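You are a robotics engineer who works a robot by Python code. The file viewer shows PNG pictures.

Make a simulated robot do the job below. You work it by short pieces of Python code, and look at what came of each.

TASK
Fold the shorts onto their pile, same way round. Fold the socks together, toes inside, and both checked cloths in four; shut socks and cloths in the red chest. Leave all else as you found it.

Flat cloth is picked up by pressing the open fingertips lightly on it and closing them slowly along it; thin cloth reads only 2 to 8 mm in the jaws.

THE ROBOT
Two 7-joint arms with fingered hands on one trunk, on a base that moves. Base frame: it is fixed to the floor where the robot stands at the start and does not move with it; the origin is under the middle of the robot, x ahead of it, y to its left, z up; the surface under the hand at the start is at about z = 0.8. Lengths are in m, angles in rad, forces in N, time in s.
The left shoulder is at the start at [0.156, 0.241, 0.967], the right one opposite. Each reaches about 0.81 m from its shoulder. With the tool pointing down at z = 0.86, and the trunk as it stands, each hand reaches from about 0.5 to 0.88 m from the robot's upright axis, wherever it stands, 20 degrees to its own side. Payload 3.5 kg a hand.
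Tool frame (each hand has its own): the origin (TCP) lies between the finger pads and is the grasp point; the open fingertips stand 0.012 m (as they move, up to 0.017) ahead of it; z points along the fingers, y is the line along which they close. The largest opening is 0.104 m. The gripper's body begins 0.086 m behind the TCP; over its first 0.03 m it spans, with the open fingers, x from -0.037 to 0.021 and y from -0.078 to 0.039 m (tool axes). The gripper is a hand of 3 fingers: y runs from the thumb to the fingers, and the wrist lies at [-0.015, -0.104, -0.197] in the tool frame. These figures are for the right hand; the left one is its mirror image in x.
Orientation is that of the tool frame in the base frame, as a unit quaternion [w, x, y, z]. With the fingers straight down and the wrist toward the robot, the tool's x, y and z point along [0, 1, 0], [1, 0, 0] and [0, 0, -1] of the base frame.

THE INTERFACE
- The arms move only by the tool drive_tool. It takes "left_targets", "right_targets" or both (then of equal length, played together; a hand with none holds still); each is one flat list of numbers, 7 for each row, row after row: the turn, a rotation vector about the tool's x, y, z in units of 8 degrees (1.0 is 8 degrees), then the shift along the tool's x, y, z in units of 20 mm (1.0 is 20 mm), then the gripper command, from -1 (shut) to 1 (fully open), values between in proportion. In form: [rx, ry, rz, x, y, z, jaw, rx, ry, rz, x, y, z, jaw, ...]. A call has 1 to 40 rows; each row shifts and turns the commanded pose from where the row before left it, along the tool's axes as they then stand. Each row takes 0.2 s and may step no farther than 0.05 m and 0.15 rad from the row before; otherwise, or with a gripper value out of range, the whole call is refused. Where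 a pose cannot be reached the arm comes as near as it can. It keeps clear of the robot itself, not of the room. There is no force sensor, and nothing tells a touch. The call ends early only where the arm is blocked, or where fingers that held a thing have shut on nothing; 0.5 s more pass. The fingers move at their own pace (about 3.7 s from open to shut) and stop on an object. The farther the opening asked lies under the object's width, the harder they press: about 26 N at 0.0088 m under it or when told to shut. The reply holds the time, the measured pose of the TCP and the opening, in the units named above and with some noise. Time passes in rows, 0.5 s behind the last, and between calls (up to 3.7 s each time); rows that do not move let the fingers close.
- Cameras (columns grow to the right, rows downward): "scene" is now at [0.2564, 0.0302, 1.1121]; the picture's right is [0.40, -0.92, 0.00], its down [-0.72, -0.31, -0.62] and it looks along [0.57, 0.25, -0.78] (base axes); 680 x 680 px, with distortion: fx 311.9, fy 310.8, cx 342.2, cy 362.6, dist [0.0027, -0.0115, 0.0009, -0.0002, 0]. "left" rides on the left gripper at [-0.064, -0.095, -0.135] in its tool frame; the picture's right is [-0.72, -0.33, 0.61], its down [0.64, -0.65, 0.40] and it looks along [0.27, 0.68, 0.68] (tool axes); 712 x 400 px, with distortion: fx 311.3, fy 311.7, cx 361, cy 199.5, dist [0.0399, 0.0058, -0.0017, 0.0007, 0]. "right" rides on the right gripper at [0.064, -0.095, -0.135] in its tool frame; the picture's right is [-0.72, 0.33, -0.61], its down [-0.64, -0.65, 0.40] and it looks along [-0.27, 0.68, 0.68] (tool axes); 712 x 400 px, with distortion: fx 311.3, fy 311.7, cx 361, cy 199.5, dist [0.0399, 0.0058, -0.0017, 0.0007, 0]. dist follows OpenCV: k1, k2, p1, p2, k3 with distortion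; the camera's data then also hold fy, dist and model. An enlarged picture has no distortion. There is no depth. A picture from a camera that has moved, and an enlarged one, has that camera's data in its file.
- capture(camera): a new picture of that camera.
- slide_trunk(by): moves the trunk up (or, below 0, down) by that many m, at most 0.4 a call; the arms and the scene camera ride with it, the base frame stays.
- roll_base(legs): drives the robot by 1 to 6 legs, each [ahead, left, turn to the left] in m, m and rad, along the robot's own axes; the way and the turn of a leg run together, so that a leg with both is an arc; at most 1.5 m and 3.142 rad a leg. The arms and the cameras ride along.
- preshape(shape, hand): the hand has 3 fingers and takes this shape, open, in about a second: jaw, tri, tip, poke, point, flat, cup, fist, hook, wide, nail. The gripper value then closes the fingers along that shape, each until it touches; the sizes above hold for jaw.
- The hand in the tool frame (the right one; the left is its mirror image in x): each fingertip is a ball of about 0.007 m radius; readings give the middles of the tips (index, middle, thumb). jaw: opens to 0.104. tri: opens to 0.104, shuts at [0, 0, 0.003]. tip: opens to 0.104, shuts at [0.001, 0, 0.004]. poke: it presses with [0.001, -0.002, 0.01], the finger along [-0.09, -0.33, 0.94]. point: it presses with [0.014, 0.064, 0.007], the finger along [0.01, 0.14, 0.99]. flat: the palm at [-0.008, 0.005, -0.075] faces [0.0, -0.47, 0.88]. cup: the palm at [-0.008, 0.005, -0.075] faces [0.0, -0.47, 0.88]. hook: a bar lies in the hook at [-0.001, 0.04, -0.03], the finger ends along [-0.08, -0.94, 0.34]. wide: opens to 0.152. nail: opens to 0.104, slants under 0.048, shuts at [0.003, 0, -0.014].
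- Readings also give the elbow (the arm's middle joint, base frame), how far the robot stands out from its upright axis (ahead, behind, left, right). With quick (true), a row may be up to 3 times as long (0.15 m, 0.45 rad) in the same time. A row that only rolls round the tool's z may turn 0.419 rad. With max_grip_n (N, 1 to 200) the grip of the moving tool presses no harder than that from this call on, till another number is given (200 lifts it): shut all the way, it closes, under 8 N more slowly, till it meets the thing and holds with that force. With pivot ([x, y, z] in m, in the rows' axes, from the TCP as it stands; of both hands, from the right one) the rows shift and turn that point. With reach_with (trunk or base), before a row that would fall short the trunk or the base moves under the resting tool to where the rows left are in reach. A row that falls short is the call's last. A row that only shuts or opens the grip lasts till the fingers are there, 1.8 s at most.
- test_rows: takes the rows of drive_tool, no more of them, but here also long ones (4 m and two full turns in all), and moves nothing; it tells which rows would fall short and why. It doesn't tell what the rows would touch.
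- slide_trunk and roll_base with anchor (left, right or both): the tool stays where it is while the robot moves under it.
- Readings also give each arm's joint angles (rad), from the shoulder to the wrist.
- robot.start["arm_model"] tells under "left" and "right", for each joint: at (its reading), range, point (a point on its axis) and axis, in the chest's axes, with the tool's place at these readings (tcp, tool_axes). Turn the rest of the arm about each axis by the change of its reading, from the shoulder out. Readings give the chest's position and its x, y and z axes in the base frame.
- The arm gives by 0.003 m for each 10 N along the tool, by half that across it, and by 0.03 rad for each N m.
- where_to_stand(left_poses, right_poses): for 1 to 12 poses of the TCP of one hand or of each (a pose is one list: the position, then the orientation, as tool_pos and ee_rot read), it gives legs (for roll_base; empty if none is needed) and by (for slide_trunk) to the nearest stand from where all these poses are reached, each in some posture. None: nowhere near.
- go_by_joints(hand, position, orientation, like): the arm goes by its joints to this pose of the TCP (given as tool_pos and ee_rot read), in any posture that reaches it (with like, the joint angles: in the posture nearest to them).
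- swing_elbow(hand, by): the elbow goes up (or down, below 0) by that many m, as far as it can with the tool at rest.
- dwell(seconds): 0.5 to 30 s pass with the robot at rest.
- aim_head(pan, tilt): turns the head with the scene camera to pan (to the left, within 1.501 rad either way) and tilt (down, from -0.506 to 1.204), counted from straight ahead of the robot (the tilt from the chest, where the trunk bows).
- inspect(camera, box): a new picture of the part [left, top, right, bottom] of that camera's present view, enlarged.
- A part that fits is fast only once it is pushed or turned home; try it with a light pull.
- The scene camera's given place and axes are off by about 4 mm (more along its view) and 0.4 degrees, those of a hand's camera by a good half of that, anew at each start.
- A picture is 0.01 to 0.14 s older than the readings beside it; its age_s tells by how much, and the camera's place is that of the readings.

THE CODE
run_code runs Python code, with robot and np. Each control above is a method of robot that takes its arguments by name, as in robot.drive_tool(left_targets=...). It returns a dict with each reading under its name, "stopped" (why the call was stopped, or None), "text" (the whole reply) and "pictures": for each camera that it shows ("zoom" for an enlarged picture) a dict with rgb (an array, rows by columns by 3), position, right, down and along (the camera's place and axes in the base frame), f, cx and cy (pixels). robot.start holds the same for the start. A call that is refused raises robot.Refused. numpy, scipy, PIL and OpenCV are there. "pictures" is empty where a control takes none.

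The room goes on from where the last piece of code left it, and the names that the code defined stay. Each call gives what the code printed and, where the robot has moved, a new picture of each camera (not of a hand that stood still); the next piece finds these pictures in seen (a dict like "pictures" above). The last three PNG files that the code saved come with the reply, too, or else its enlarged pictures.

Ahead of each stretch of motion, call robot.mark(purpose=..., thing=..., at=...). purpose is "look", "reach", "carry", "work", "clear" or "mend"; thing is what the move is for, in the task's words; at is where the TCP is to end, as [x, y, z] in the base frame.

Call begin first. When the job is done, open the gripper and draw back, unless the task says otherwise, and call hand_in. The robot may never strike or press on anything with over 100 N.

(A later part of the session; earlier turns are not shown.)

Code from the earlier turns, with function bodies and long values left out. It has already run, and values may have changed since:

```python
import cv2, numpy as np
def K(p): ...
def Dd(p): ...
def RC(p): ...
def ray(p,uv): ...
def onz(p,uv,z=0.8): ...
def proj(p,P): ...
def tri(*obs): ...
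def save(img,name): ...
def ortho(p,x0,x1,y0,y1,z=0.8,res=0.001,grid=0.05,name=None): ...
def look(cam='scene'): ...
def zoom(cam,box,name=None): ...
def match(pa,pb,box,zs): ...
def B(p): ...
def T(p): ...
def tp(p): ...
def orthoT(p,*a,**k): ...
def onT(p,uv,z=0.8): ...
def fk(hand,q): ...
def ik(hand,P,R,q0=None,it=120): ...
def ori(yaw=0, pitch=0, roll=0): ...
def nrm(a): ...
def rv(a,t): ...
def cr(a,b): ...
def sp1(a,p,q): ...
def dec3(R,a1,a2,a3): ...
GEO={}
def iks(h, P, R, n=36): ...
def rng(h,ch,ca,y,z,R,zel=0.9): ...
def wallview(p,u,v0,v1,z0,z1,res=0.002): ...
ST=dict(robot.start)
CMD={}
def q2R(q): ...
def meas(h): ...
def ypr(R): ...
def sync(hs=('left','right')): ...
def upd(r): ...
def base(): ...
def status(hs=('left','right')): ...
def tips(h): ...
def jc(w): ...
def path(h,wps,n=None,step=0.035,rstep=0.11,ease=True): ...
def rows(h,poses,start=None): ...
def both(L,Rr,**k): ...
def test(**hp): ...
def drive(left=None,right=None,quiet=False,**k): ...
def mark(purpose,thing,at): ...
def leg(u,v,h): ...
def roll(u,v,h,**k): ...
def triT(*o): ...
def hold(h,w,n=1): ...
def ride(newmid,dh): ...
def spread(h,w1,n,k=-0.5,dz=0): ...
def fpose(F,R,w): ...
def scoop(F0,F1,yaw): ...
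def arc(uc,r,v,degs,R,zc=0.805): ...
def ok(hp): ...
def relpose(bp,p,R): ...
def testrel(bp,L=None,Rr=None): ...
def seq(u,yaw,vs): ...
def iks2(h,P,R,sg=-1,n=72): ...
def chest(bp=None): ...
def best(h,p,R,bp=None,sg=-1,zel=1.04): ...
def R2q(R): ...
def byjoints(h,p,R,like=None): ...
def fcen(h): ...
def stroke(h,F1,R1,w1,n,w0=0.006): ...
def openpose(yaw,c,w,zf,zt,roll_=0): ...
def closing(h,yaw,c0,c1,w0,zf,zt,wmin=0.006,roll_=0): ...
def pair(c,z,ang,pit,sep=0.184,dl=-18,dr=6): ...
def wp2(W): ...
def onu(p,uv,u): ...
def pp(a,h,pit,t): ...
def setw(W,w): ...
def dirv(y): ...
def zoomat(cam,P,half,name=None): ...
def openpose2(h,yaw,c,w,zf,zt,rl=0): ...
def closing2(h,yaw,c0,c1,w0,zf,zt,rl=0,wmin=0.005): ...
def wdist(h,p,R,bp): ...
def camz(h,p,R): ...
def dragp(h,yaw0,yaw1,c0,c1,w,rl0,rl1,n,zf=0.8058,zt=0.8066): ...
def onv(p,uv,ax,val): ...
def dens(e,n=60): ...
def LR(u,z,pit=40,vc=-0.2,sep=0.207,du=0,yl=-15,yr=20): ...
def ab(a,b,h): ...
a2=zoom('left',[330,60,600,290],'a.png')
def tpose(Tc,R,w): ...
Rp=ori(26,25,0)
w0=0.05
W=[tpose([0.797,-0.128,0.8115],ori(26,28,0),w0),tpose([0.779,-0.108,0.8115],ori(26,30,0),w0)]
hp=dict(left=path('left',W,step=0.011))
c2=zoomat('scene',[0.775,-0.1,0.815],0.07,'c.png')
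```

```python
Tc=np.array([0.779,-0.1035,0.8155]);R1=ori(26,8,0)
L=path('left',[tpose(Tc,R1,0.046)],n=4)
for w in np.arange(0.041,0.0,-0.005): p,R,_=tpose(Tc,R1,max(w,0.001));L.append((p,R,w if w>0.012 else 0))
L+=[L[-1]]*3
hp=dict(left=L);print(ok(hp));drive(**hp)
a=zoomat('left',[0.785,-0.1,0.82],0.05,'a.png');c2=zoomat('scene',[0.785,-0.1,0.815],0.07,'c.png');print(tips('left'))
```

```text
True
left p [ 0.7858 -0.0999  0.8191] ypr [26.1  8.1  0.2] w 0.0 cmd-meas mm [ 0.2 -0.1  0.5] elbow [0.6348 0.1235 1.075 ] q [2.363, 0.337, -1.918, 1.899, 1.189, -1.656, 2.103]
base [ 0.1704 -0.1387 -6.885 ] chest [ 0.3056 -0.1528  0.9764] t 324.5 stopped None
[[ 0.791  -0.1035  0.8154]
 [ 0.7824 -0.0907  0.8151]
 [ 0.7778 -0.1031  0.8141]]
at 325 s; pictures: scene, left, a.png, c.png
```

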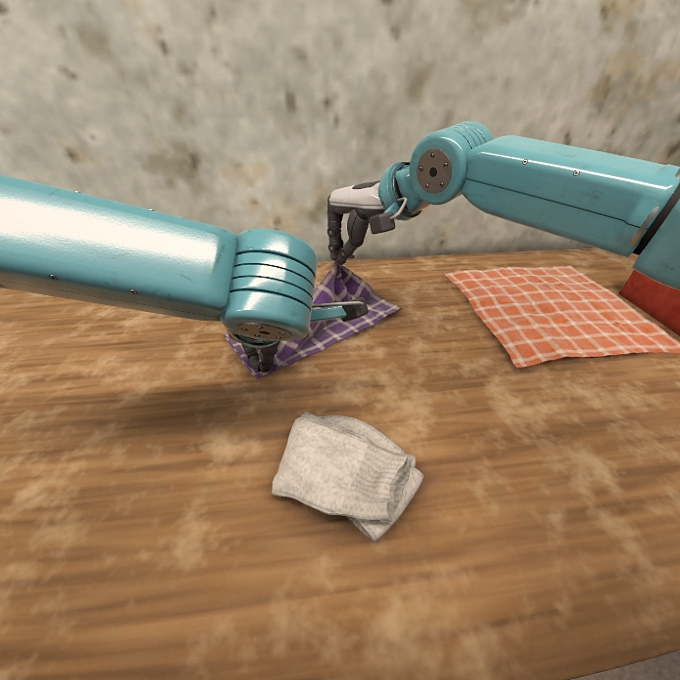

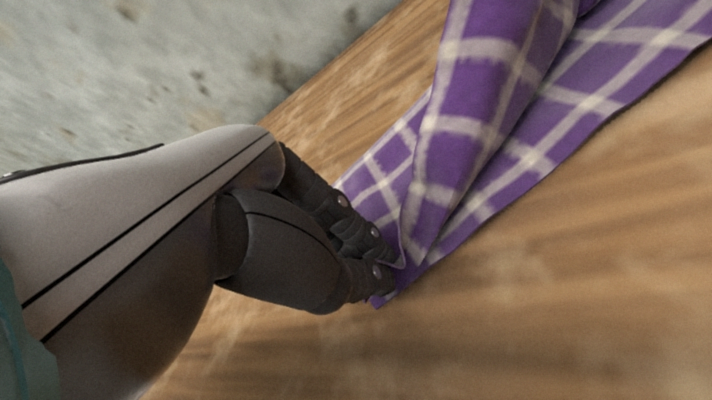

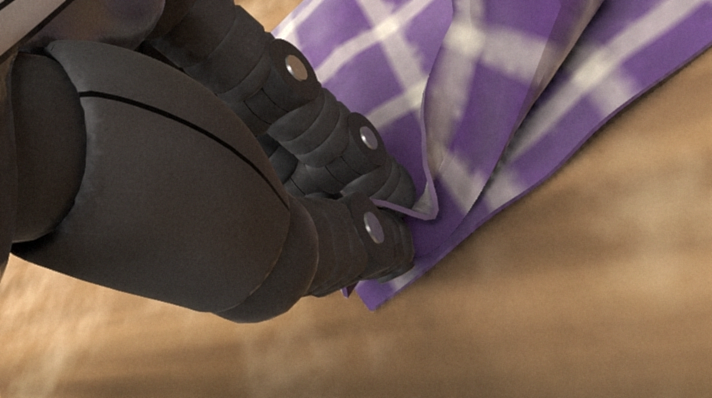

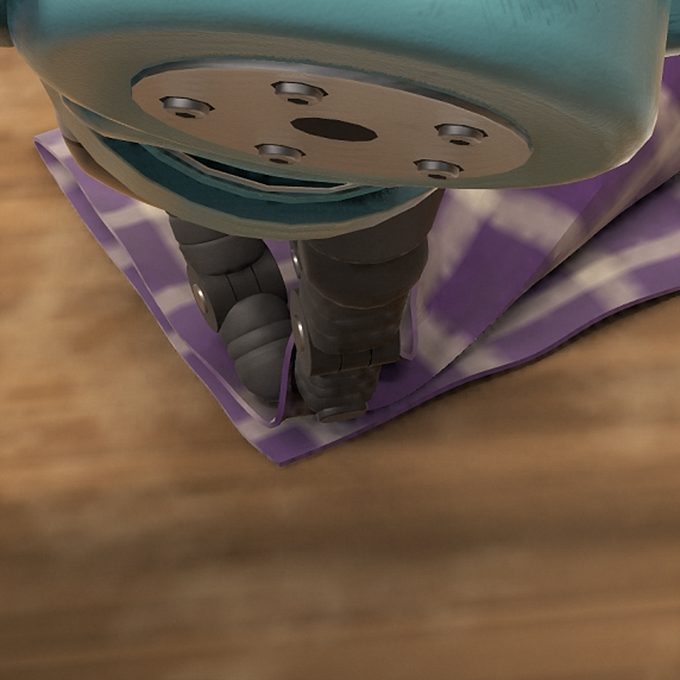

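```python
NL=np.array([0.768,-0.083]);ang=np.radians(27.8);e1=np.array([np.cos(ang),np.sin(ang)]);e2=np.array([-np.sin(ang),np.cos(ang)])
Lw=[(ab(0.05,-0.019,0.09),ori(20,22,0),None,4),(ab(0.13,-0.015,0.125),ori(16,35,0),None,4),(ab(0.195,-0.015,0.11),ori(14,42,0),None,4)]
Rw=[(ab(0.09,-0.243,0.112),ori(28,32,0),None,4),(ab(0.145,-0.257,0.122),ori(20,46,0),None,4),(ab(0.18,-0.258,0.117),ori(14,54,0),None,4)]
hp=both(Lw,Rw);print(len(hp['left']),ok(hp),wdist('right',Rw[-1][0],Rw[-1][1],base()))
if ok(hp):
    mark('work','purple checked cloth',ab(0.19,-0.135,0.11))
    drive(**hp)
    zs=zoomat('scene',[0.9,-0.14,0.84],0.2,'zs.png')
    orthoT(zs,0.72,1.05,-0.42,0.06,z=0.804,name='o.png')
```

```text
15 True 0.5515510058849951
left p [ 0.9484 -0.0056  0.9122] ypr [14.  42.1 -0.1] w 0.0 cmd-meas mm [-0.9  0.3 -0.2] elbow [0.6138 0.1907 1.081 ] q [2.449, 0.552, -2.161, 1.792, 0.482, -1.356, 1.918]
right p [ 1.0491 -0.2231  0.918 ] ypr [14.2 53.9  0.6] w 0.0 cmd-meas mm [-1.5 -4.2  1. ] elbow [ 0.5926 -0.4223  0.921 ] q [1.763, 0.059, -1.168, 0.827, -0.044, -0.346, 1.183]
base [ 0.1704 -0.1387 -6.885 ] chest [ 0.3057 -0.1527  0.9762] t 328.1 stopped None
at 328 s; pictures: scene, right, left, zs.png, o.png
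```

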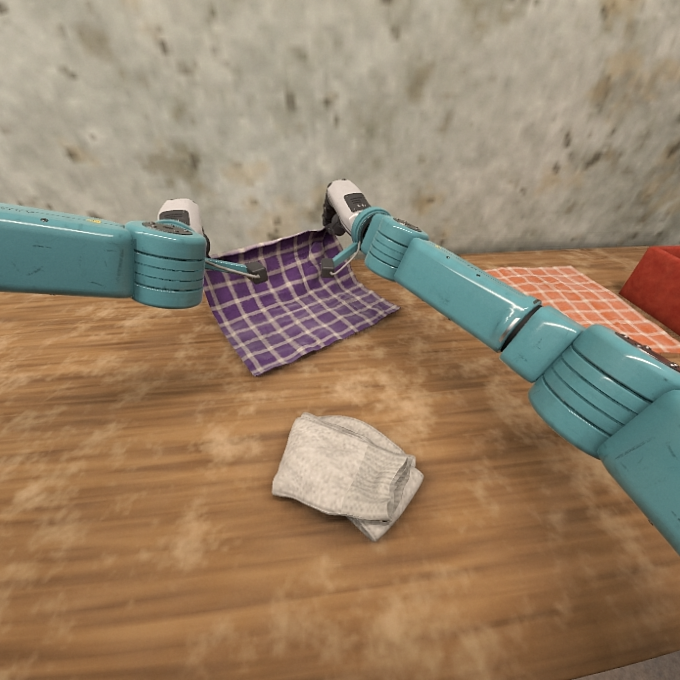

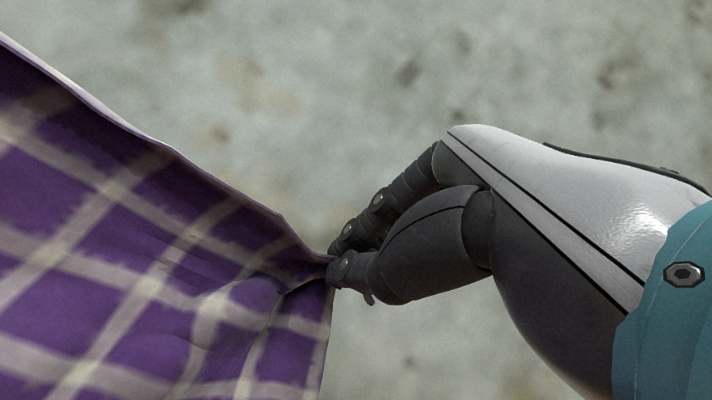

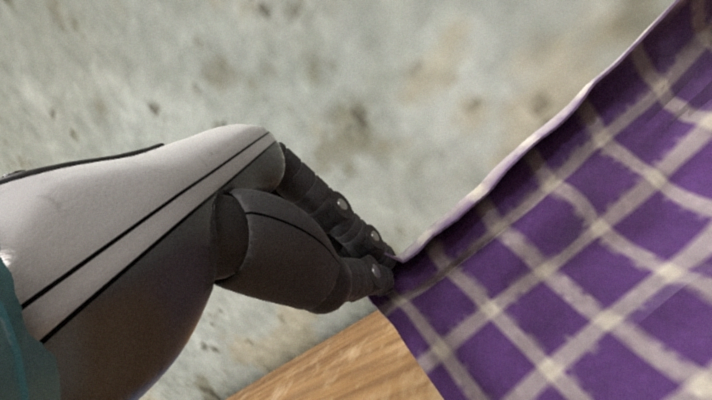

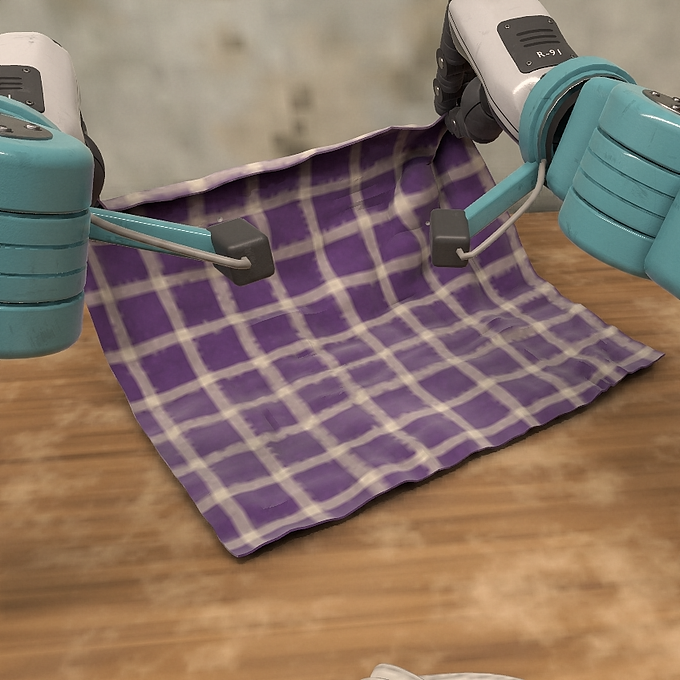

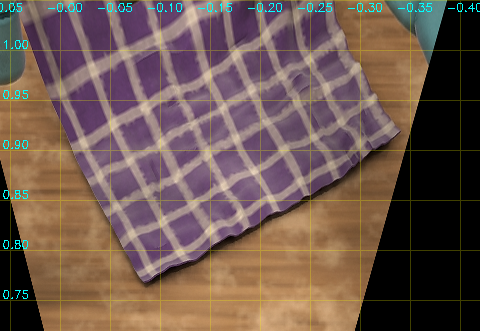

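```python
Lw=[(ab(0.213,-0.015,0.088),ori(14,42,0),None,3),(ab(0.145,-0.014,0.103),ori(14,40,0),None,4),(ab(0.075,-0.014,0.066),ori(14,35,0),None,4),(ab(0.018,-0.014,0.024),ori(14,28,0),None,4)]
Rw=[(ab(0.206,-0.259,0.093),ori(12,53,0),None,3),(ab(0.145,-0.261,0.106),ori(16,46,0),None,4),(ab(0.073,-0.262,0.068),ori(22,38,0),None,4),(ab(0.012,-0.262,0.028),ori(28,30,0),None,4)]
hp=both(Lw,Rw);print(len(hp['left']),ok(hp),wdist('right',Rw[0][0],Rw[0][1],base()))
if ok(hp):
    mark('work','purple checked cloth',ab(0.015,-0.135,0.025))
    drive(**hp)
    zs=zoomat('scene',[0.88,-0.16,0.82],0.2,'zs.png')
    a=zoomat('left',[0.78,-0.09,0.81],0.05,'a.png');b=zoomat('right',[0.9,-0.32,0.815],0.05,'b.png')
```

```text
19 True 0.5773581656850738
left p [ 0.7919 -0.0885  0.8269] ypr [14.  28.4 -0.3] w 0.0 cmd-meas mm [-1.5  1.5 -0.9] elbow [0.6371 0.1384 1.061 ] q [2.33, 0.384, -2.005, 2.162, 0.731, -1.772, 2.162]
right p [ 0.9028 -0.3038  0.8298] ypr [28.4 30.6  0.3] w 0.0 cmd-meas mm [-2.  -5.4  0.2] elbow [ 0.5286 -0.5863  0.976 ] q [2.007, 0.658, -1.71, 1.581, 0.846, -0.4, 0.841]
base [ 0.1704 -0.1387 -6.885 ] chest [ 0.306  -0.1528  0.9756] t 332.5 stopped None
at 332 s; pictures: scene, right, left, zs.png, a.png, b.png
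```

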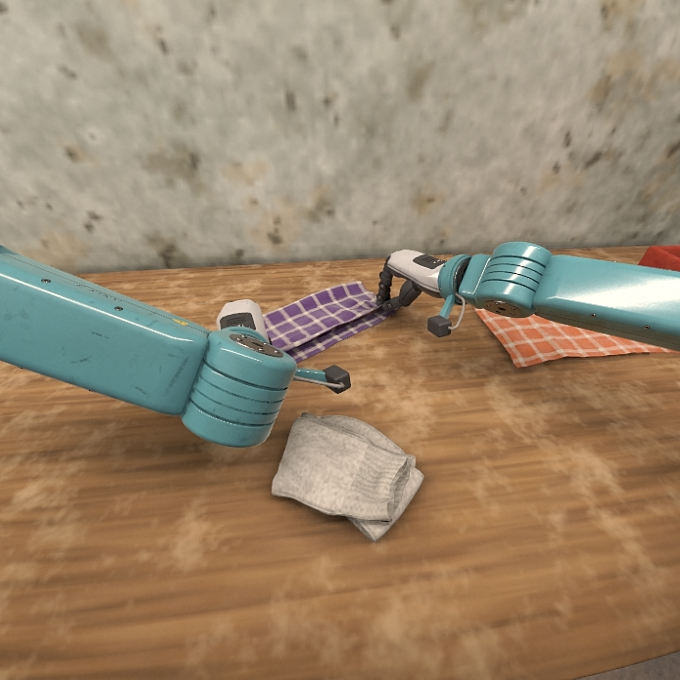

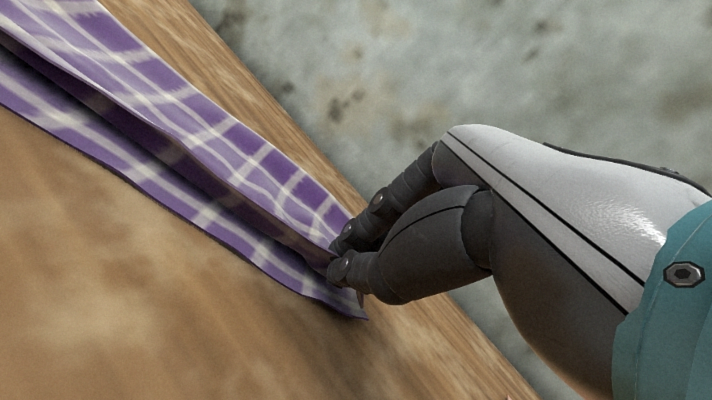

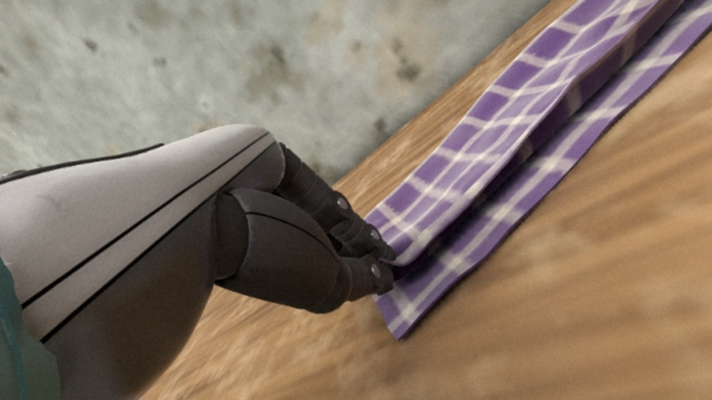

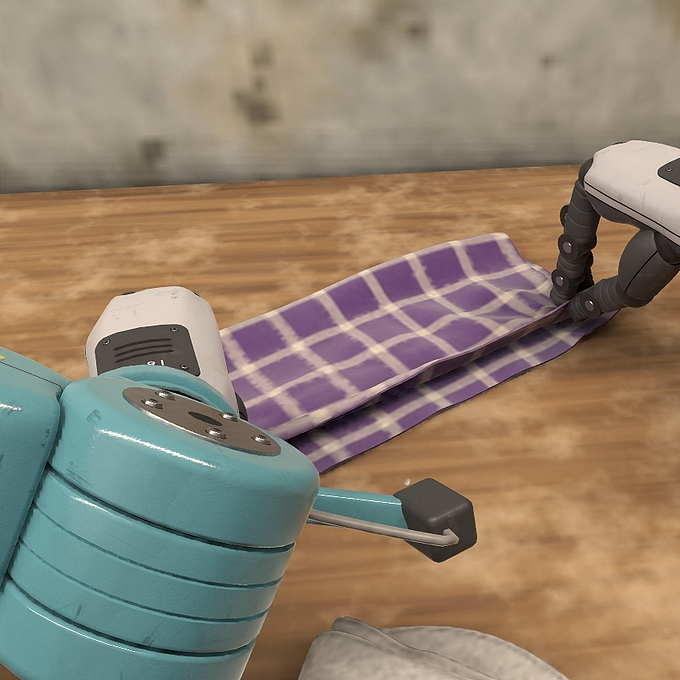

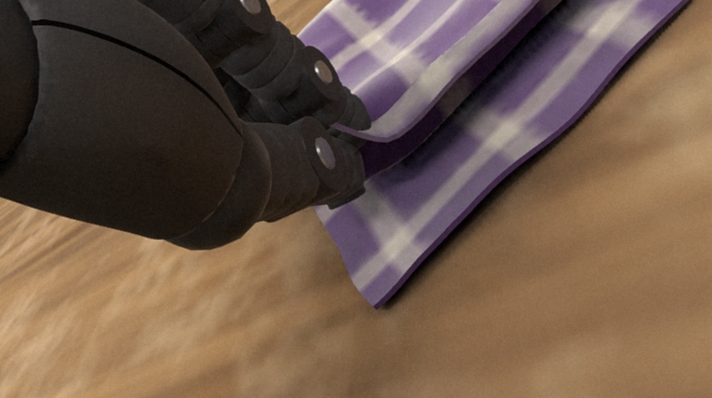

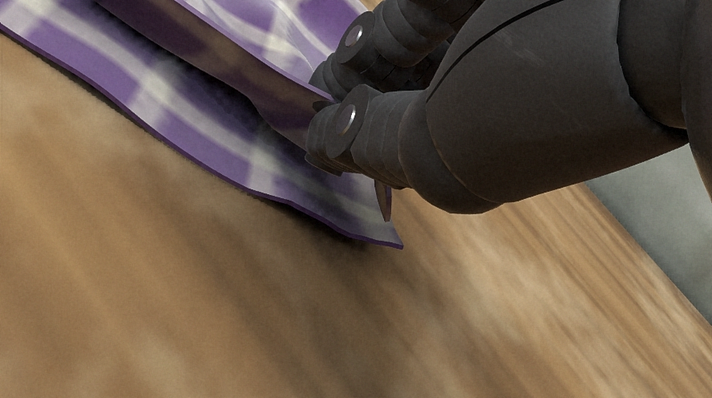

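```python
c3=onT(a,(377,307),0.805);c4=onT(b,(402,247),0.812);print(c3,c4,triT((b,(402,247)),(zs,(617,313))))
for h,c in(('left',c3),('right',c4)):
    t=tips(h).mean(0);print(h,t,(t[:2]-c[:2])@e1,(t[:2]-c[:2])@e2)
print(onT(b,(255,195),0.806))
```

```text
[ 0.7539 -0.0941  0.805 ] [ 0.9093 -0.3352  0.812 ] (array([ 0.9096, -0.3343,  0.8098]), array([2.1, 2.1]))
left [ 0.7912 -0.0872  0.8227] 0.036154678731436296 -0.011285714372091282
right [ 0.9036 -0.3038  0.8259] 0.009647816209365194 0.03043443497377173
[ 0.8823 -0.3044  0.806 ]
at 332 s; pictures: none, as the robot has not moved
```

```python
E1=np.r_[e1,0];E2=np.r_[e2,0]
pl_=CMD['left'][0]-0.008*E1;pl_[2]=0.819;pr_=CMD['right'][0]-0.005*E2+0.003*E1;pr_[2]=0.822
hp=both([(pl_,ori(14,24,0),None,2)],[(pr_,ori(28,26,0),None,2)],ease=False)
CM0=dict(CMD);CMD['left']=hp['left'][-1];CMD['right']=hp['right'][-1]
L=stroke('left',fcen('left')-0.02*E1+[0,0,0.002],ori(14,5,0),0.03,6);Rr=stroke('right',fcen('right')-0.014*E1+[0,0,0.002],ori(28,5,0),0.03,6)
CMD['left']=L[-1];CMD['right']=Rr[-1]
h2=both([(L[-1][0]-0.015*E1+[0,0.005,0.04],None,0.075),([0.79,0.0,0.91],ori(-45,0,0),0.075)],[(Rr[-1][0]-0.015*E1+[0,0,0.04],None,0.055),([0.76,-0.42,0.95],ori(25,15,0),0.055)])
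CMD.update(CM0)
hp=dict(left=hp['left']+L+h2['left'],right=hp['right']+Rr+h2['right']);print(len(hp['left']),ok(hp))
mark('clear','purple checked cloth',[0.79,0.0,0.91]);drive(**hp)
zs=zoomat('scene',[0.89,-0.18,0.81],0.18,'zs.png')
orthoT(zs,0.72,1.06,-0.40,0.04,z=0.806,name='o.png')
```

```text
22 True
left p [0.79   0.     0.9098] ypr [-44.9   0.3  -0. ] w 0.0729 cmd-meas mm [-0.  -0.   0.2] elbow [0.5586 0.2972 1.0329] q [2.295, 0.993, -1.548, 1.841, 1.689, -1.178, 0.236]
right p [ 0.7622 -0.4182  0.9488] ypr [25.2 15.1  0.1] w 0.0536 cmd-meas mm [-2.2 -1.8  1.2] elbow [ 0.41   -0.6594  1.058 ] q [2.536, 1.059, -1.808, 1.918, 1.627, -0.866, 0.379]
base [ 0.1704 -0.1387 -6.885 ] chest [ 0.3053 -0.1528  0.9771] t 337.5 stopped None
at 337 s; pictures: scene, right, left, zs.png, o.png
```

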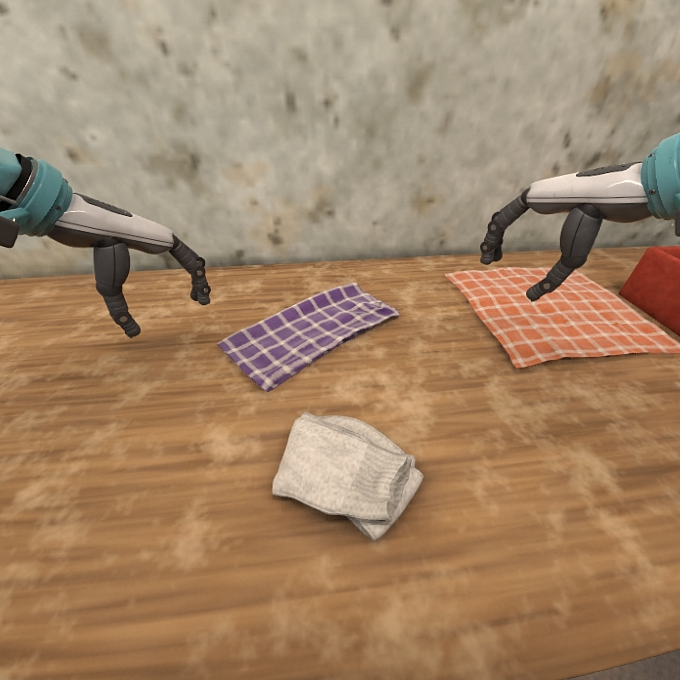

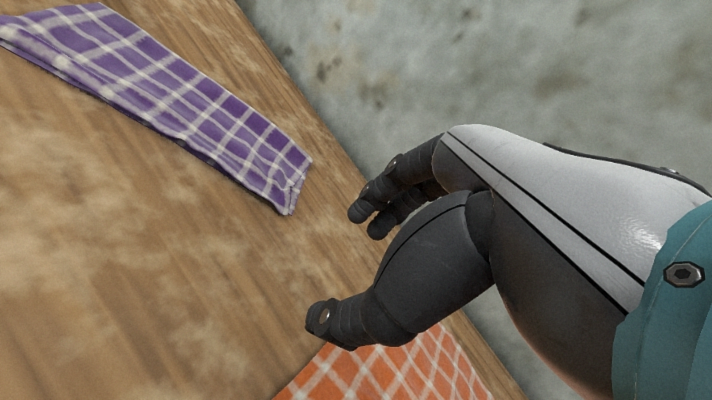

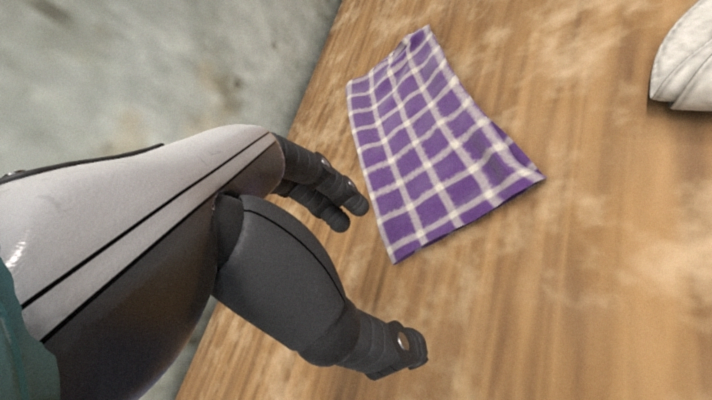

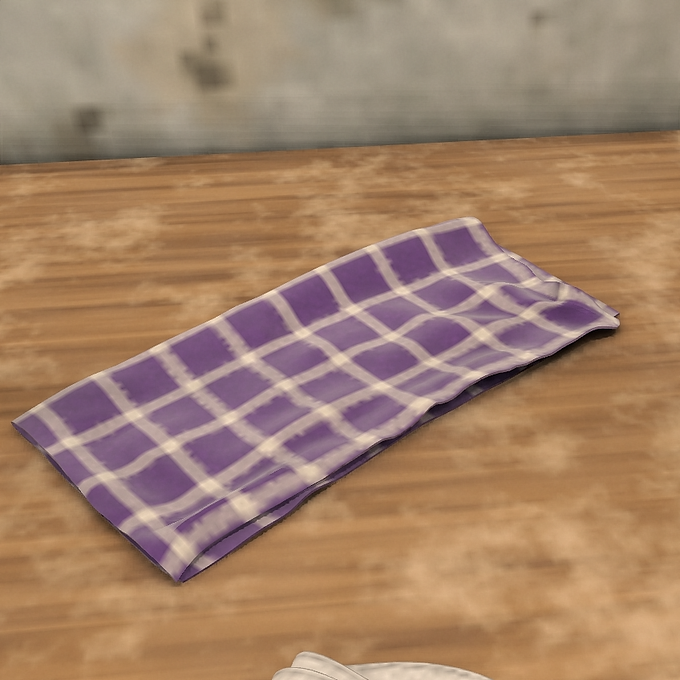

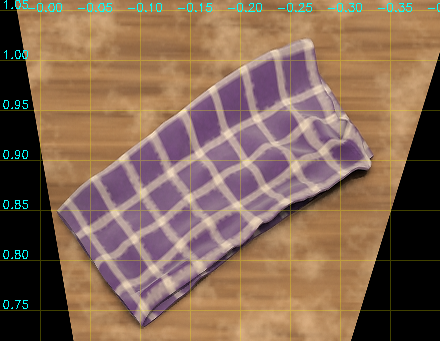

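```python
pl=look('left')
cs=onT(pl,np.array([(545,179),(394,264),(347,84),(429,26)],float),0.805);print(cs.round(3),cs.mean(0))
zl=zoomat('left',[0.87,-0.18,0.805],0.11,'a.png')
orthoT(zl,0.72,1.06,-0.40,0.04,z=0.806,name='o.png')
```

```text
[[ 0.736 -0.1    0.805]
 [ 0.849 -0.017  0.805]
 [ 1.018 -0.274  0.805]
 [ 0.891 -0.327  0.805]] [ 0.8735 -0.1795  0.805 ]
at 337 s; pictures: a.png, o.png
```

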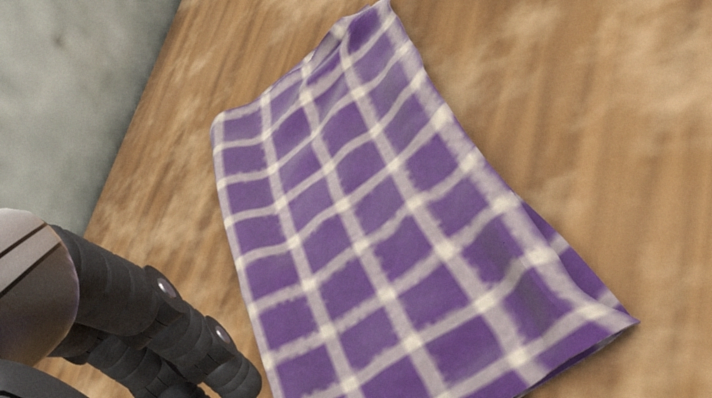

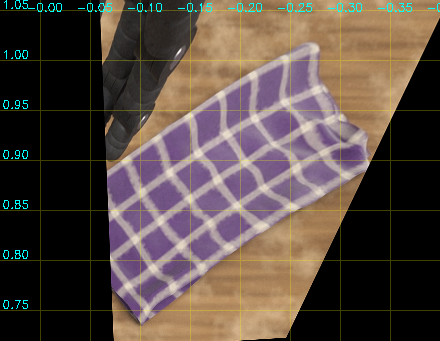

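```python
c=np.array([0.870,-0.179]);yw=-56;w0=0.08
p,R,_=openpose(yw,c,w0,0.8068,0.8068)
L=path('left',[(p+[-0.015,0.03,0.06],R,w0),(p+[0,0,0.02],R,w0,2.5),(p,R,w0,2.5)])
CM0=dict(CMD);L2=closing('left',yw,c,c,w0,0.8068,0.8068)
hp=dict(left=L+L2);print(len(hp['left']),ok(hp))
mark('reach','purple checked cloth',p);drive(**hp)
zs=zoomat('scene',[0.87,-0.18,0.82],0.15,'zs.png')
```

```text
31 True
left p [ 0.8692 -0.1797  0.8123] ypr [-56.    3.3  -0.3] w 0.0083 cmd-meas mm [ 0.8  0.7 -1.9] elbow [0.6482 0.1472 0.997 ] q [2.063, 0.428, -1.627, 1.326, 1.635, -0.881, 0.054]
base [ 0.1704 -0.1387 -6.885 ] chest [ 0.305  -0.1528  0.9766] t 345.2 stopped None
at 345 s; pictures: scene, left, zs.png
```

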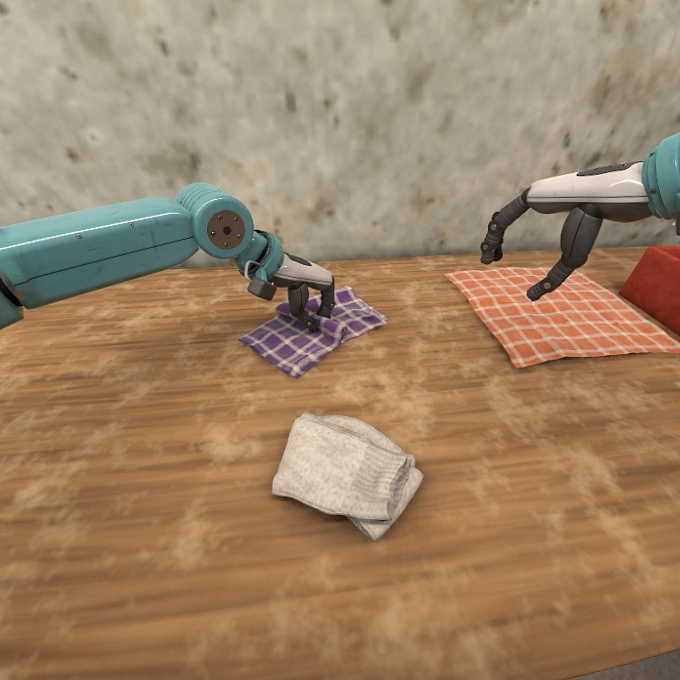

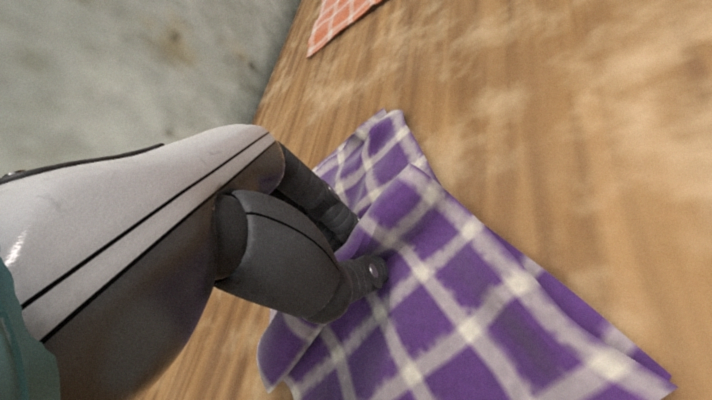

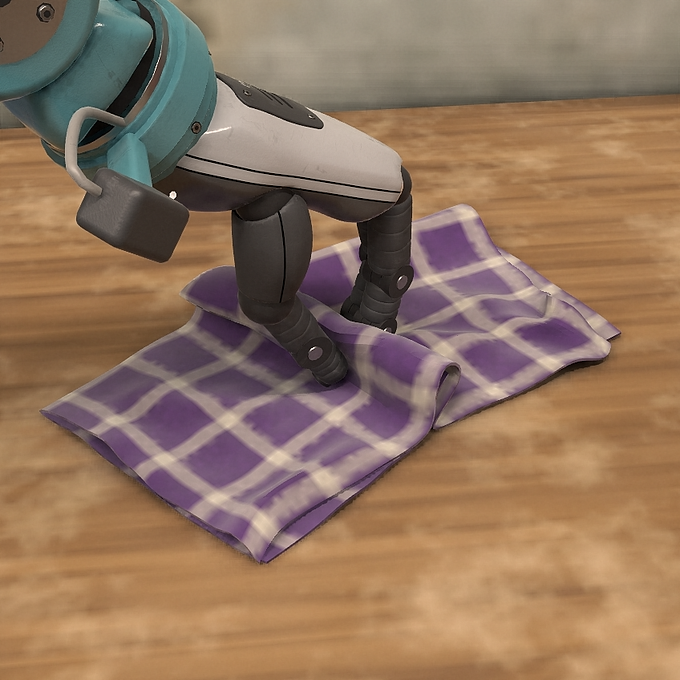

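```python
mark('work','purple checked cloth',[0.85,-0.2,0.96])
hp=dict(left=path('left',[([0.87,-0.179,0.85],ori(-56,0,0),0,3),([0.865,-0.185,0.92],None,0,4),([0.85,-0.2,0.96],None,0,2.5)]));print(ok(hp));drive(**hp)
zs=zoomat('scene',[0.85,-0.2,0.91],0.13,'zs.png');zr=zoomat('right',[0.85,-0.2,0.91],0.1,'a.png')
```

```text
True
left p [ 0.8504 -0.2005  0.9595] ypr [-56.1   0.    0.1] w 0.0069 cmd-meas mm [-0.4  0.5  0.5] elbow [0.6375 0.1035 1.073 ] q [2.311, 0.276, -1.515, 1.108, 1.799, -1.204, 0.023]
base [ 0.1704 -0.1387 -6.885 ] chest [ 0.3058 -0.1529  0.9761] t 348.1 stopped None
at 349 s; pictures: scene, left, zs.png, a.png
```

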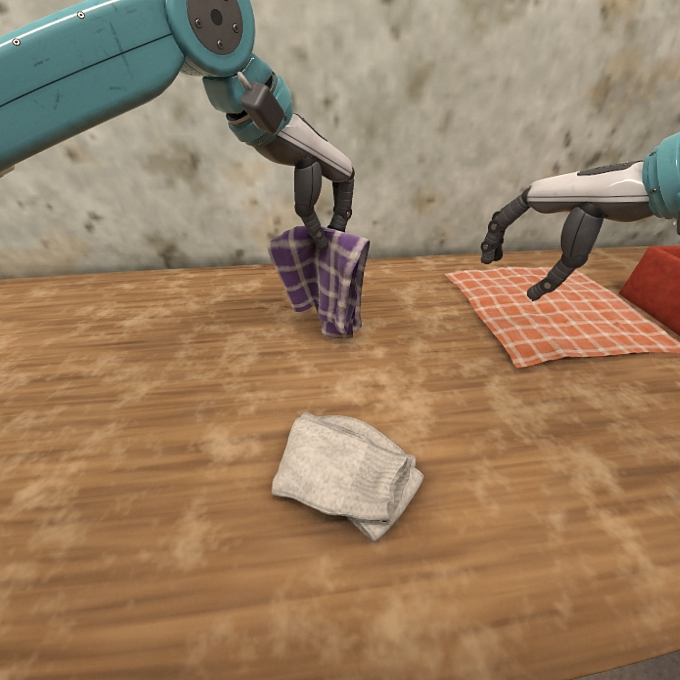

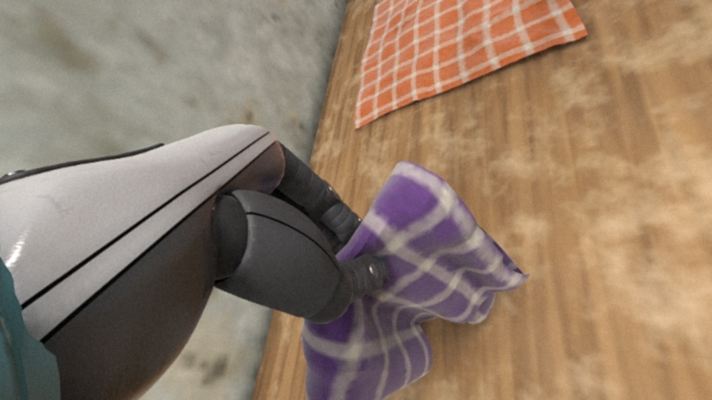

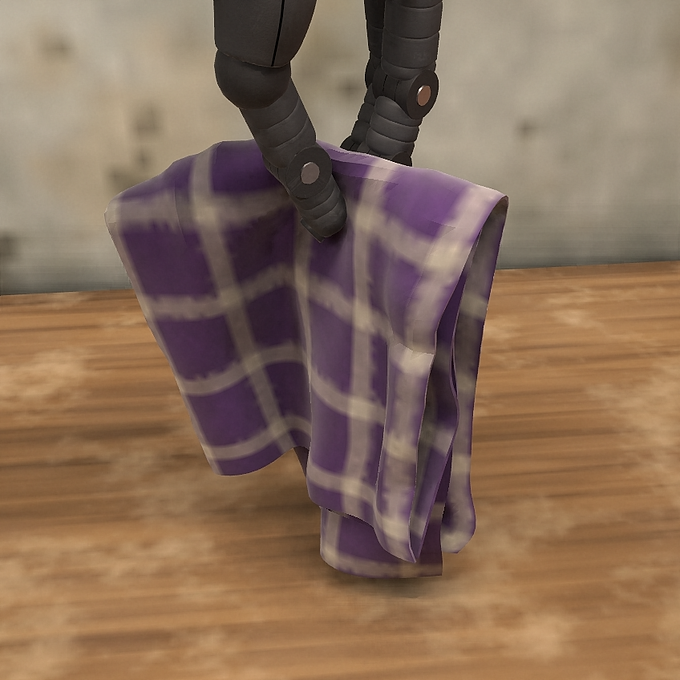

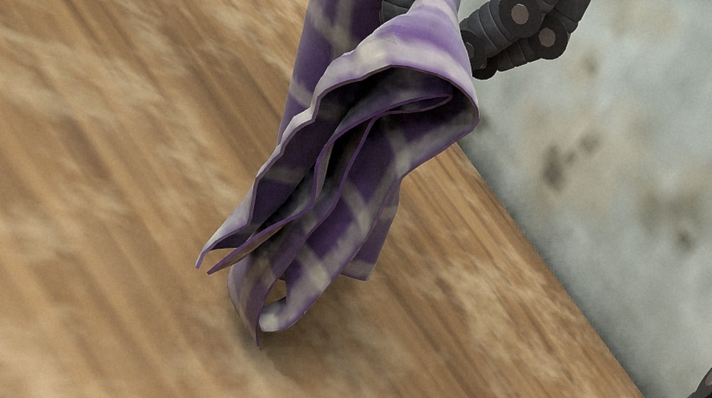

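```python
mark('look','red chest',CMD['left'][0])
r=robot.aim_head(pan=-1.05,tilt=0.85);upd(r)
ps=look('scene');print(T(ps['position']))
```

```text
[ 0.3848 -0.2318  1.1175]
at 351 s; pictures: scene
```

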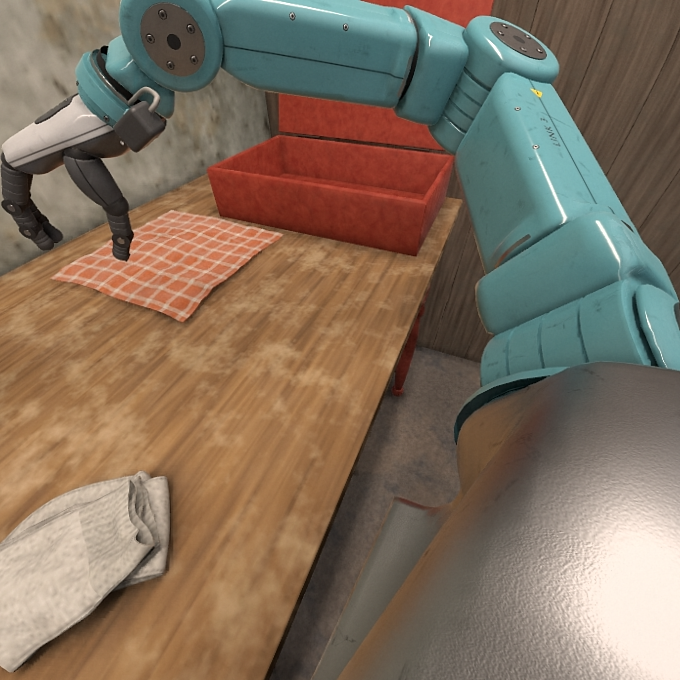

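```python
zc=zoom('scene',[195,40,475,320],'a.png')
print('floor',onT(ps,np.array([(398,394),(417,346),(478,362)],float),0.0).round(3))
print('table',onT(ps,np.array([(462,200),(393,365),(268,680)],float),0.801).round(3))
for z in (0.1,0.2,0.3): print('basecorner',z,onT(ps,np.array([(396,498),(445,508),(315,675)],float),z).round(3).tolist())
```

```text
floor [[ 0.467 -1.062  0.   ]
 [ 0.461 -1.383  0.   ]
 [ 0.167 -1.391  0.   ]]
table [[ 0.425 -1.107  0.801]
 [ 0.427 -0.51   0.801]
 [ 0.424 -0.188  0.801]]
basecorner 0.1 [[0.355, -0.598, 0.1], [0.207, -0.627, 0.1], [0.415, -0.141, 0.1]]
basecorner 0.2 [[0.358, -0.562, 0.2], [0.225, -0.588, 0.2], [0.412, -0.15, 0.2]]
basecorner 0.3 [[0.361, -0.526, 0.3], [0.242, -0.549, 0.3], [0.409, -0.159, 0.3]]
at 351 s; pictures: a.png
```

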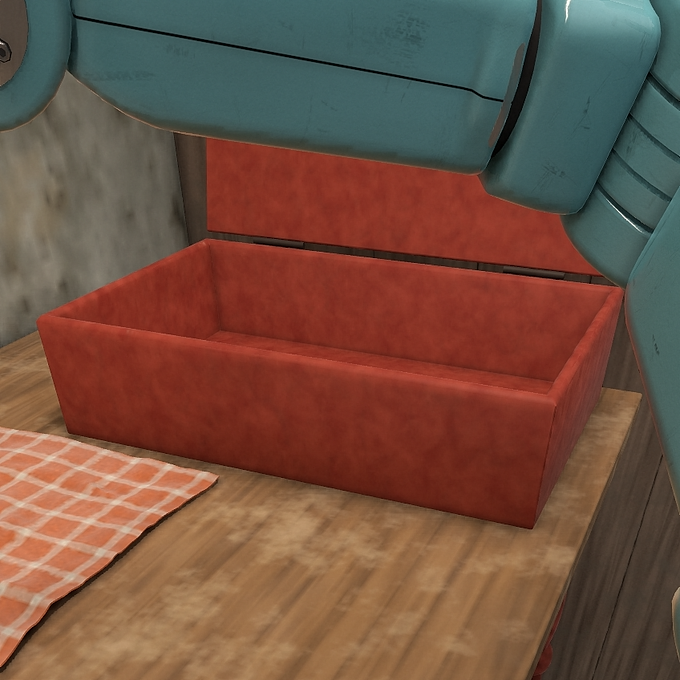

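```python
bn=onT(zc,(533,528),0.801);bf=onT(zc,(68,432),0.801);print(bn,bf)
tn=onv(zc,np.array([(555,400)],float),1,bn[1])[0];tf=onv(zc,np.array([(37,317)],float),1,bf[1])[0];print(tn,tf)
H=(tn[2]+tf[2])/2
print('outer back',onT(zc,np.array([(625,287),(206,238)],float),H).round(4))
print('inner',onT(zc,np.array([(547,394),(57,314),(210,245),(611,292)],float),H).round(4))
print('floor far-back corner',onv(zc,np.array([(220,331)],float),1,onT(zc,(210,245),H)[1]))
```

```text
[ 0.4657 -0.7972  0.801 ] [ 0.9279 -0.7974  0.801 ]
[ 0.4678 -0.7972  0.9005] [ 0.9251 -0.7974  0.9005]
outer back [[ 0.4646 -1.082   0.9005]
 [ 0.9216 -1.0807  0.9005]]
inner [[ 0.4755 -0.8054  0.9005]
 [ 0.914  -0.8106  0.9005]
 [ 0.9031 -1.0576  0.9005]
 [ 0.4742 -1.0615  0.9005]]
floor far-back corner [[ 0.904  -1.0576  0.8172]]
at 351 s; pictures: none, as the robot has not moved
```

```python
print([j['range'] for j in robot.start['arm_model']['left']['joints']] if 'joints' in robot.start['arm_model']['left'] else robot.start['arm_model']['left'].keys())
P=[([0.64,-0.93,1.04],ori(-25,0,0)),([0.63,-0.935,0.94],ori(-20,-10,0)),([0.74,-0.937,0.87],ori(-8,-15,0)),([0.85,-0.937,0.83],ori(0,-10,0)),([0.87,-0.937,0.83],ori(0,0,0))]
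for bp in [(0.175,-0.62,0),(0.175,-0.68,0),(0.175,-0.62,-15),(0.175,-0.68,-15),(0.175,-0.72,-20),(0.175,-0.68,-30)]:
    print(bp)
    for p,R in P:
        s=best('left',np.array(p),R,np.array(bp))
        print('   ',round(wdist('left',np.array(p),R,np.array(bp)),3),None if s is None else (s[0].round(2).tolist(),s[1].round(2).tolist(),round(s[2],2)))
```

```text
dict_keys(['at', 'range', 'point', 'axis', 'slides', 'tcp', 'tool_axes'])
(0.175, -0.62, 0)
    0.605 None
    0.602 None
    0.659 None
    0.711 None
    0.7 None
(0.175, -0.68, 0)
    0.557 None
    0.551 None
    0.611 None
    0.666 None
    0.654 None
(0.175, -0.62, -15)
    0.546 ([2.73, -0.35, -1.57, 0.91, 1.73, -1.51, 1.13], [0.54, -0.6, 1.16], np.float64(0.05))
    0.538 ([2.48, -0.39, -1.53, 0.99, 1.6, -1.58, 1.3], [0.58, -0.62, 1.1], np.float64(0.02))
    0.589 None
    0.637 None
    0.626 None
(0.175, -0.68, -15)
    0.498 ([2.72, -0.11, -1.51, 1.29, 1.69, -1.54, 1.27], [0.58, -0.6, 1.17], np.float64(0.25))
    0.486 ([2.51, -0.15, -1.55, 1.37, 1.65, -1.56, 1.44], [0.61, -0.62, 1.12], np.float64(0.25))
    0.54 ([2.24, -0.2, -1.56, 0.97, 1.45, -1.58, 1.29], [0.63, -0.64, 1.05], np.float64(0.2))
    0.592 None
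    0.58 ([2.07, -0.4, -1.54, 0.4, 1.05, -1.35, 1.1], [0.61, -0.69, 1.0], np.float64(0.01))
(0.175, -0.72, -20)
    0.448 ([2.73, 0.15, -1.51, 1.59, 1.7, -1.6, 1.38], [0.61, -0.6, 1.18], np.float64(0.24))
    0.431 ([2.52, 0.11, -1.55, 1.68, 1.67, -1.6, 1.57], [0.65, -0.63, 1.13], np.float64(0.41))
    0.484 ([2.2, 0.12, -1.51, 1.38, 1.41, -1.67, 1.45], [0.68, -0.64, 1.04], np.float64(0.34))
    0.538 ([2.1, 0.04, -1.55, 0.98, 1.22, -1.54, 1.28], [0.68, -0.66, 1.01], np.float64(0.45))
    0.525 ([2.09, 0.07, -1.58, 1.09, 1.05, -1.5, 1.38], [0.68, -0.66, 1.01], np.float64(0.47))
(0.175, -0.68, -30)
    0.438 ([2.7, 0.25, -1.51, 1.64, 1.66, -1.7, 1.46], [0.65, -0.62, 1.17], np.float64(0.27))
    0.419 ([2.49, 0.24, -1.54, 1.74, 1.63, -1.69, 1.66], [0.68, -0.64, 1.12], np.float64(0.32))
    0.467 ([2.24, 0.3, -1.57, 1.48, 1.44, -1.68, 1.55], [0.71, -0.64, 1.05], np.float64(0.33))
    0.518 ([2.09, 0.26, -1.54, 1.15, 1.19, -1.6, 1.39], [0.71, -0.65, 1.01], np.float64(0.4))
    0.506 ([2.07, 0.28, -1.56, 1.24, 1.02, -1.58, 1.46], [0.71, -0.65, 1.0], np.float64(0.42))
at 351 s; pictures: none, as the robot has not moved
```

```python
bp=np.array([0.16,-0.69,-28.])
def relT(b,x,y,z): 
    a=np.radians(b[2]);return np.array([b[0]+x*np.cos(a)-y*np.sin(a),b[1]+x*np.sin(a)+y*np.cos(a),z])
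for x,y,z in [(0.36,-0.40,0.90),(0.36,-0.40,0.98),(0.33,-0.38,1.0),(0.36,-0.44,0.88)]:
  for yw,pit in [(0,0),(30,0),(60,0),(-30,0),(60,30),(90,20)]:
    p=relT(bp,x,y,z);R=ori(bp[2]+yw,pit,0)
    ch,ca=chest(bp);S=iks2('right',ca.T@(p-ch),ca.T@R,-1)
    S=[(q,ch+ca@e,mg) for q,e,mg in S if mg>0.1]
    wr=p+R@GEO['right']['wt']
    if S:
        E=np.array([s[1] for s in S]);s=S[len(S)//2]
        print((x,y,z),yw,pit,'tcp',p.round(2),'wrist',wr.round(2),len(S),'elbow',E.min(0).round(2),E.max(0).round(2),s[0].round(2))
for p,R in P:
    s=best('left',np.array(p),R,bp)
    print('   ',round(wdist('left',np.array(p),R,bp),3),None if s is None else (s[0].round(2).tolist(),s[1].round(2).tolist(),round(s[2],2)))
```

```text
(0.36, -0.4, 0.9) 30 0 tcp [ 0.29 -1.21  0.9 ] wrist [ 0.19 -1.23  1.1 ] 24 elbow [-0.07 -1.21  0.87] [ 0.41 -1.05  1.19] [-0.66  1.15  1.76  2.31  1.98 -1.57 -0.1 ]
(0.36, -0.4, 0.9) 60 0 tcp [ 0.29 -1.21  0.9 ] wrist [ 0.21 -1.28  1.1 ] 20 elbow [-0.04 -1.22  0.88] [ 0.37 -1.07  1.2 ] [ 2.    1.93 -1.12  2.12  2.28 -1.52 -0.73]
(0.36, -0.4, 0.9) 60 30 tcp [ 0.29 -1.21  0.9 ] wrist [ 0.14 -1.33  1.02] 19 elbow [-0.07 -1.18  0.79] [ 0.05 -1.12  1.17] [ 2.56  2.14 -1.67  2.01  2.48 -1.46 -0.96]
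(0.36, -0.4, 0.9) 90 20 tcp [ 0.29 -1.21  0.9 ] wrist [ 0.23 -1.37  1.05] 10 elbow [-0.   -1.23  0.9 ] [ 0.03 -1.21  1.01] [-0.55  1.33  1.35  1.81  2.56 -1.79 -1.21]
(0.36, -0.4, 0.98) 0 0 tcp [ 0.29 -1.21  0.98] wrist [ 0.19 -1.18  1.18] 13 elbow [-0.06 -1.22  0.97] [ 0.01 -1.08  1.11] [ 1.74  1.99 -0.49  2.29  1.98 -1.55  0.48]
(0.36, -0.4, 0.98) 30 0 tcp [ 0.29 -1.21  0.98] wrist [ 0.19 -1.23  1.18] 18 elbow [-0.05 -1.24  0.94] [ 0.38 -1.03  1.2 ] [ 1.99  1.87 -0.75  2.13  2.15 -1.62 -0.05]
(0.36, -0.4, 0.98) 60 0 tcp [ 0.29 -1.21  0.98] wrist [ 0.21 -1.28  1.18] 13 elbow [-0.03 -1.24  0.96] [ 0.04 -1.13  1.13] [ 1.49  1.92 -0.5   1.95  2.45 -1.6  -0.69]
(0.36, -0.4, 0.98) -30 0 tcp [ 0.29 -1.21  0.98] wrist [ 0.22 -1.13  1.18] 9 elbow [-0.05 -1.21  1.02] [ 0.   -1.08  1.13] [ 1.39  2.11 -0.18  2.4   1.86 -1.58  1.06]
(0.36, -0.4, 0.98) 60 30 tcp [ 0.29 -1.21  0.98] wrist [ 0.14 -1.33  1.1 ] 16 elbow [-0.05 -1.23  0.84] [ 0.07 -1.16  0.97] [ 2.68  1.99 -1.52  1.93  2.52 -1.56 -0.71]
(0.36, -0.4, 0.98) 90 20 tcp [ 0.29 -1.21  0.98] wrist [ 0.23 -1.37  1.13] 5 elbow [ 0.02 -1.24  0.96] [ 0.04 -1.23  0.99] [ 2.21  1.69 -1.24  1.7   2.69 -1.86 -1.06]
(0.33, -0.38, 1.0) 0 0 tcp [ 0.27 -1.18  1.  ] wrist [ 0.17 -1.14  1.2 ] 10 elbow [-0.07 -1.21  0.99] [-0.   -1.07  1.1 ] [ 1.68  2.07 -0.33  2.31  2.11 -1.57  0.5 ]
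(0.33, -0.38, 1.0) 30 0 tcp [ 0.27 -1.18  1.  ] wrist [ 0.17 -1.2   1.2 ] 15 elbow [-0.07 -1.23  0.96] [ 0.02 -1.08  1.1 ] [ 1.85  1.94 -0.53  2.17  2.27 -1.63 -0.01]
(0.33, -0.38, 1.0) 60 0 tcp [ 0.27 -1.18  1.  ] wrist [ 0.19 -1.25  1.2 ] 13 elbow [-0.04 -1.23  0.97] [ 0.03 -1.12  1.11] [ 1.65  1.89 -0.48  2.02  2.49 -1.68 -0.54]
(0.33, -0.38, 1.0) -30 0 tcp [ 0.27 -1.18  1.  ] wrist [ 0.2 -1.1  1.2] 7 elbow [-0.06 -1.18  1.05] [-0.02 -1.07  1.12] [ 1.41  2.2  -0.07  2.41  2.02 -1.6   1.06]
(0.33, -0.38, 1.0) 60 30 tcp [ 0.27 -1.18  1.  ] wrist [ 0.12 -1.29  1.12] 17 elbow [-0.06 -1.23  0.85] [ 0.07 -1.15  0.96] [-0.47  1.13  1.74  2.01  2.57 -1.57 -0.59]
(0.33, -0.38, 1.0) 90 20 tcp [ 0.27 -1.18  1.  ] wrist [ 0.21 -1.33  1.15] 5 elbow [ 0.02 -1.24  0.95] [ 0.04 -1.23  0.98] [-0.58  1.42  1.71  1.81  2.73 -1.87 -0.89]
(0.36, -0.44, 0.88) 0 0 tcp [ 0.27 -1.25  0.88] wrist [ 0.17 -1.21  1.08] 26 elbow [-0.08 -1.19  0.86] [ 0.42 -1.05  1.2 ] [-0.6   1.05  1.72  2.41  1.66 -1.61  0.31]
(0.36, -0.44, 0.88) 30 0 tcp [ 0.27 -1.25  0.88] wrist [ 0.17 -1.27  1.08] 26 elbow [-0.07 -1.2   0.85] [ 0.4  -1.09  1.2 ] [ 2.36  2.07 -1.38  2.21  1.96 -1.51 -0.3 ]
(0.36, -0.44, 0.88) 60 0 tcp [ 0.27 -1.25  0.88] wrist [ 0.19 -1.32  1.08] 20 elbow [-0.04 -1.21  0.88] [ 0.34 -1.11  1.19] [-1.04  1.19  1.86  2.01  2.23 -1.57 -0.87]
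(0.36, -0.44, 0.88) 60 30 tcp [ 0.27 -1.25  0.88] wrist [ 0.12 -1.36  1.  ] 22 elbow [-0.06 -1.18  0.8 ] [ 0.08 -1.15  1.19] [ 2.47  2.12 -1.69  1.85  2.51 -1.52 -1.13]
(0.36, -0.44, 0.88) 90 20 tcp [ 0.27 -1.25  0.88] wrist [ 0.21 -1.4   1.03] 10 elbow [ 0.   -1.22  0.93] [ 0.02 -1.21  1.03] [ 2.2   1.8  -1.55  1.67  2.57 -1.83 -1.43]
    0.443 ([2.68, 0.25, -1.51, 1.61, 1.64, -1.68, 1.41], [0.63, -0.61, 1.17], np.float64(0.29))
    0.425 ([2.47, 0.23, -1.54, 1.71, 1.62, -1.67, 1.6], [0.66, -0.63, 1.12], np.float64(0.34))
    0.477 ([2.22, 0.27, -1.56, 1.42, 1.43, -1.66, 1.48], [0.69, -0.64, 1.05], np.float64(0.34))
    0.531 ([2.12, 0.21, -1.6, 1.05, 1.25, -1.54, 1.33], [0.69, -0.66, 1.02], np.float64(0.47))
    0.518 ([2.06, 0.23, -1.54, 1.15, 1.0, -1.55, 1.39], [0.69, -0.65, 1.0], np.float64(0.46))
at 351 s; pictures: none, as the robot has not moved
```

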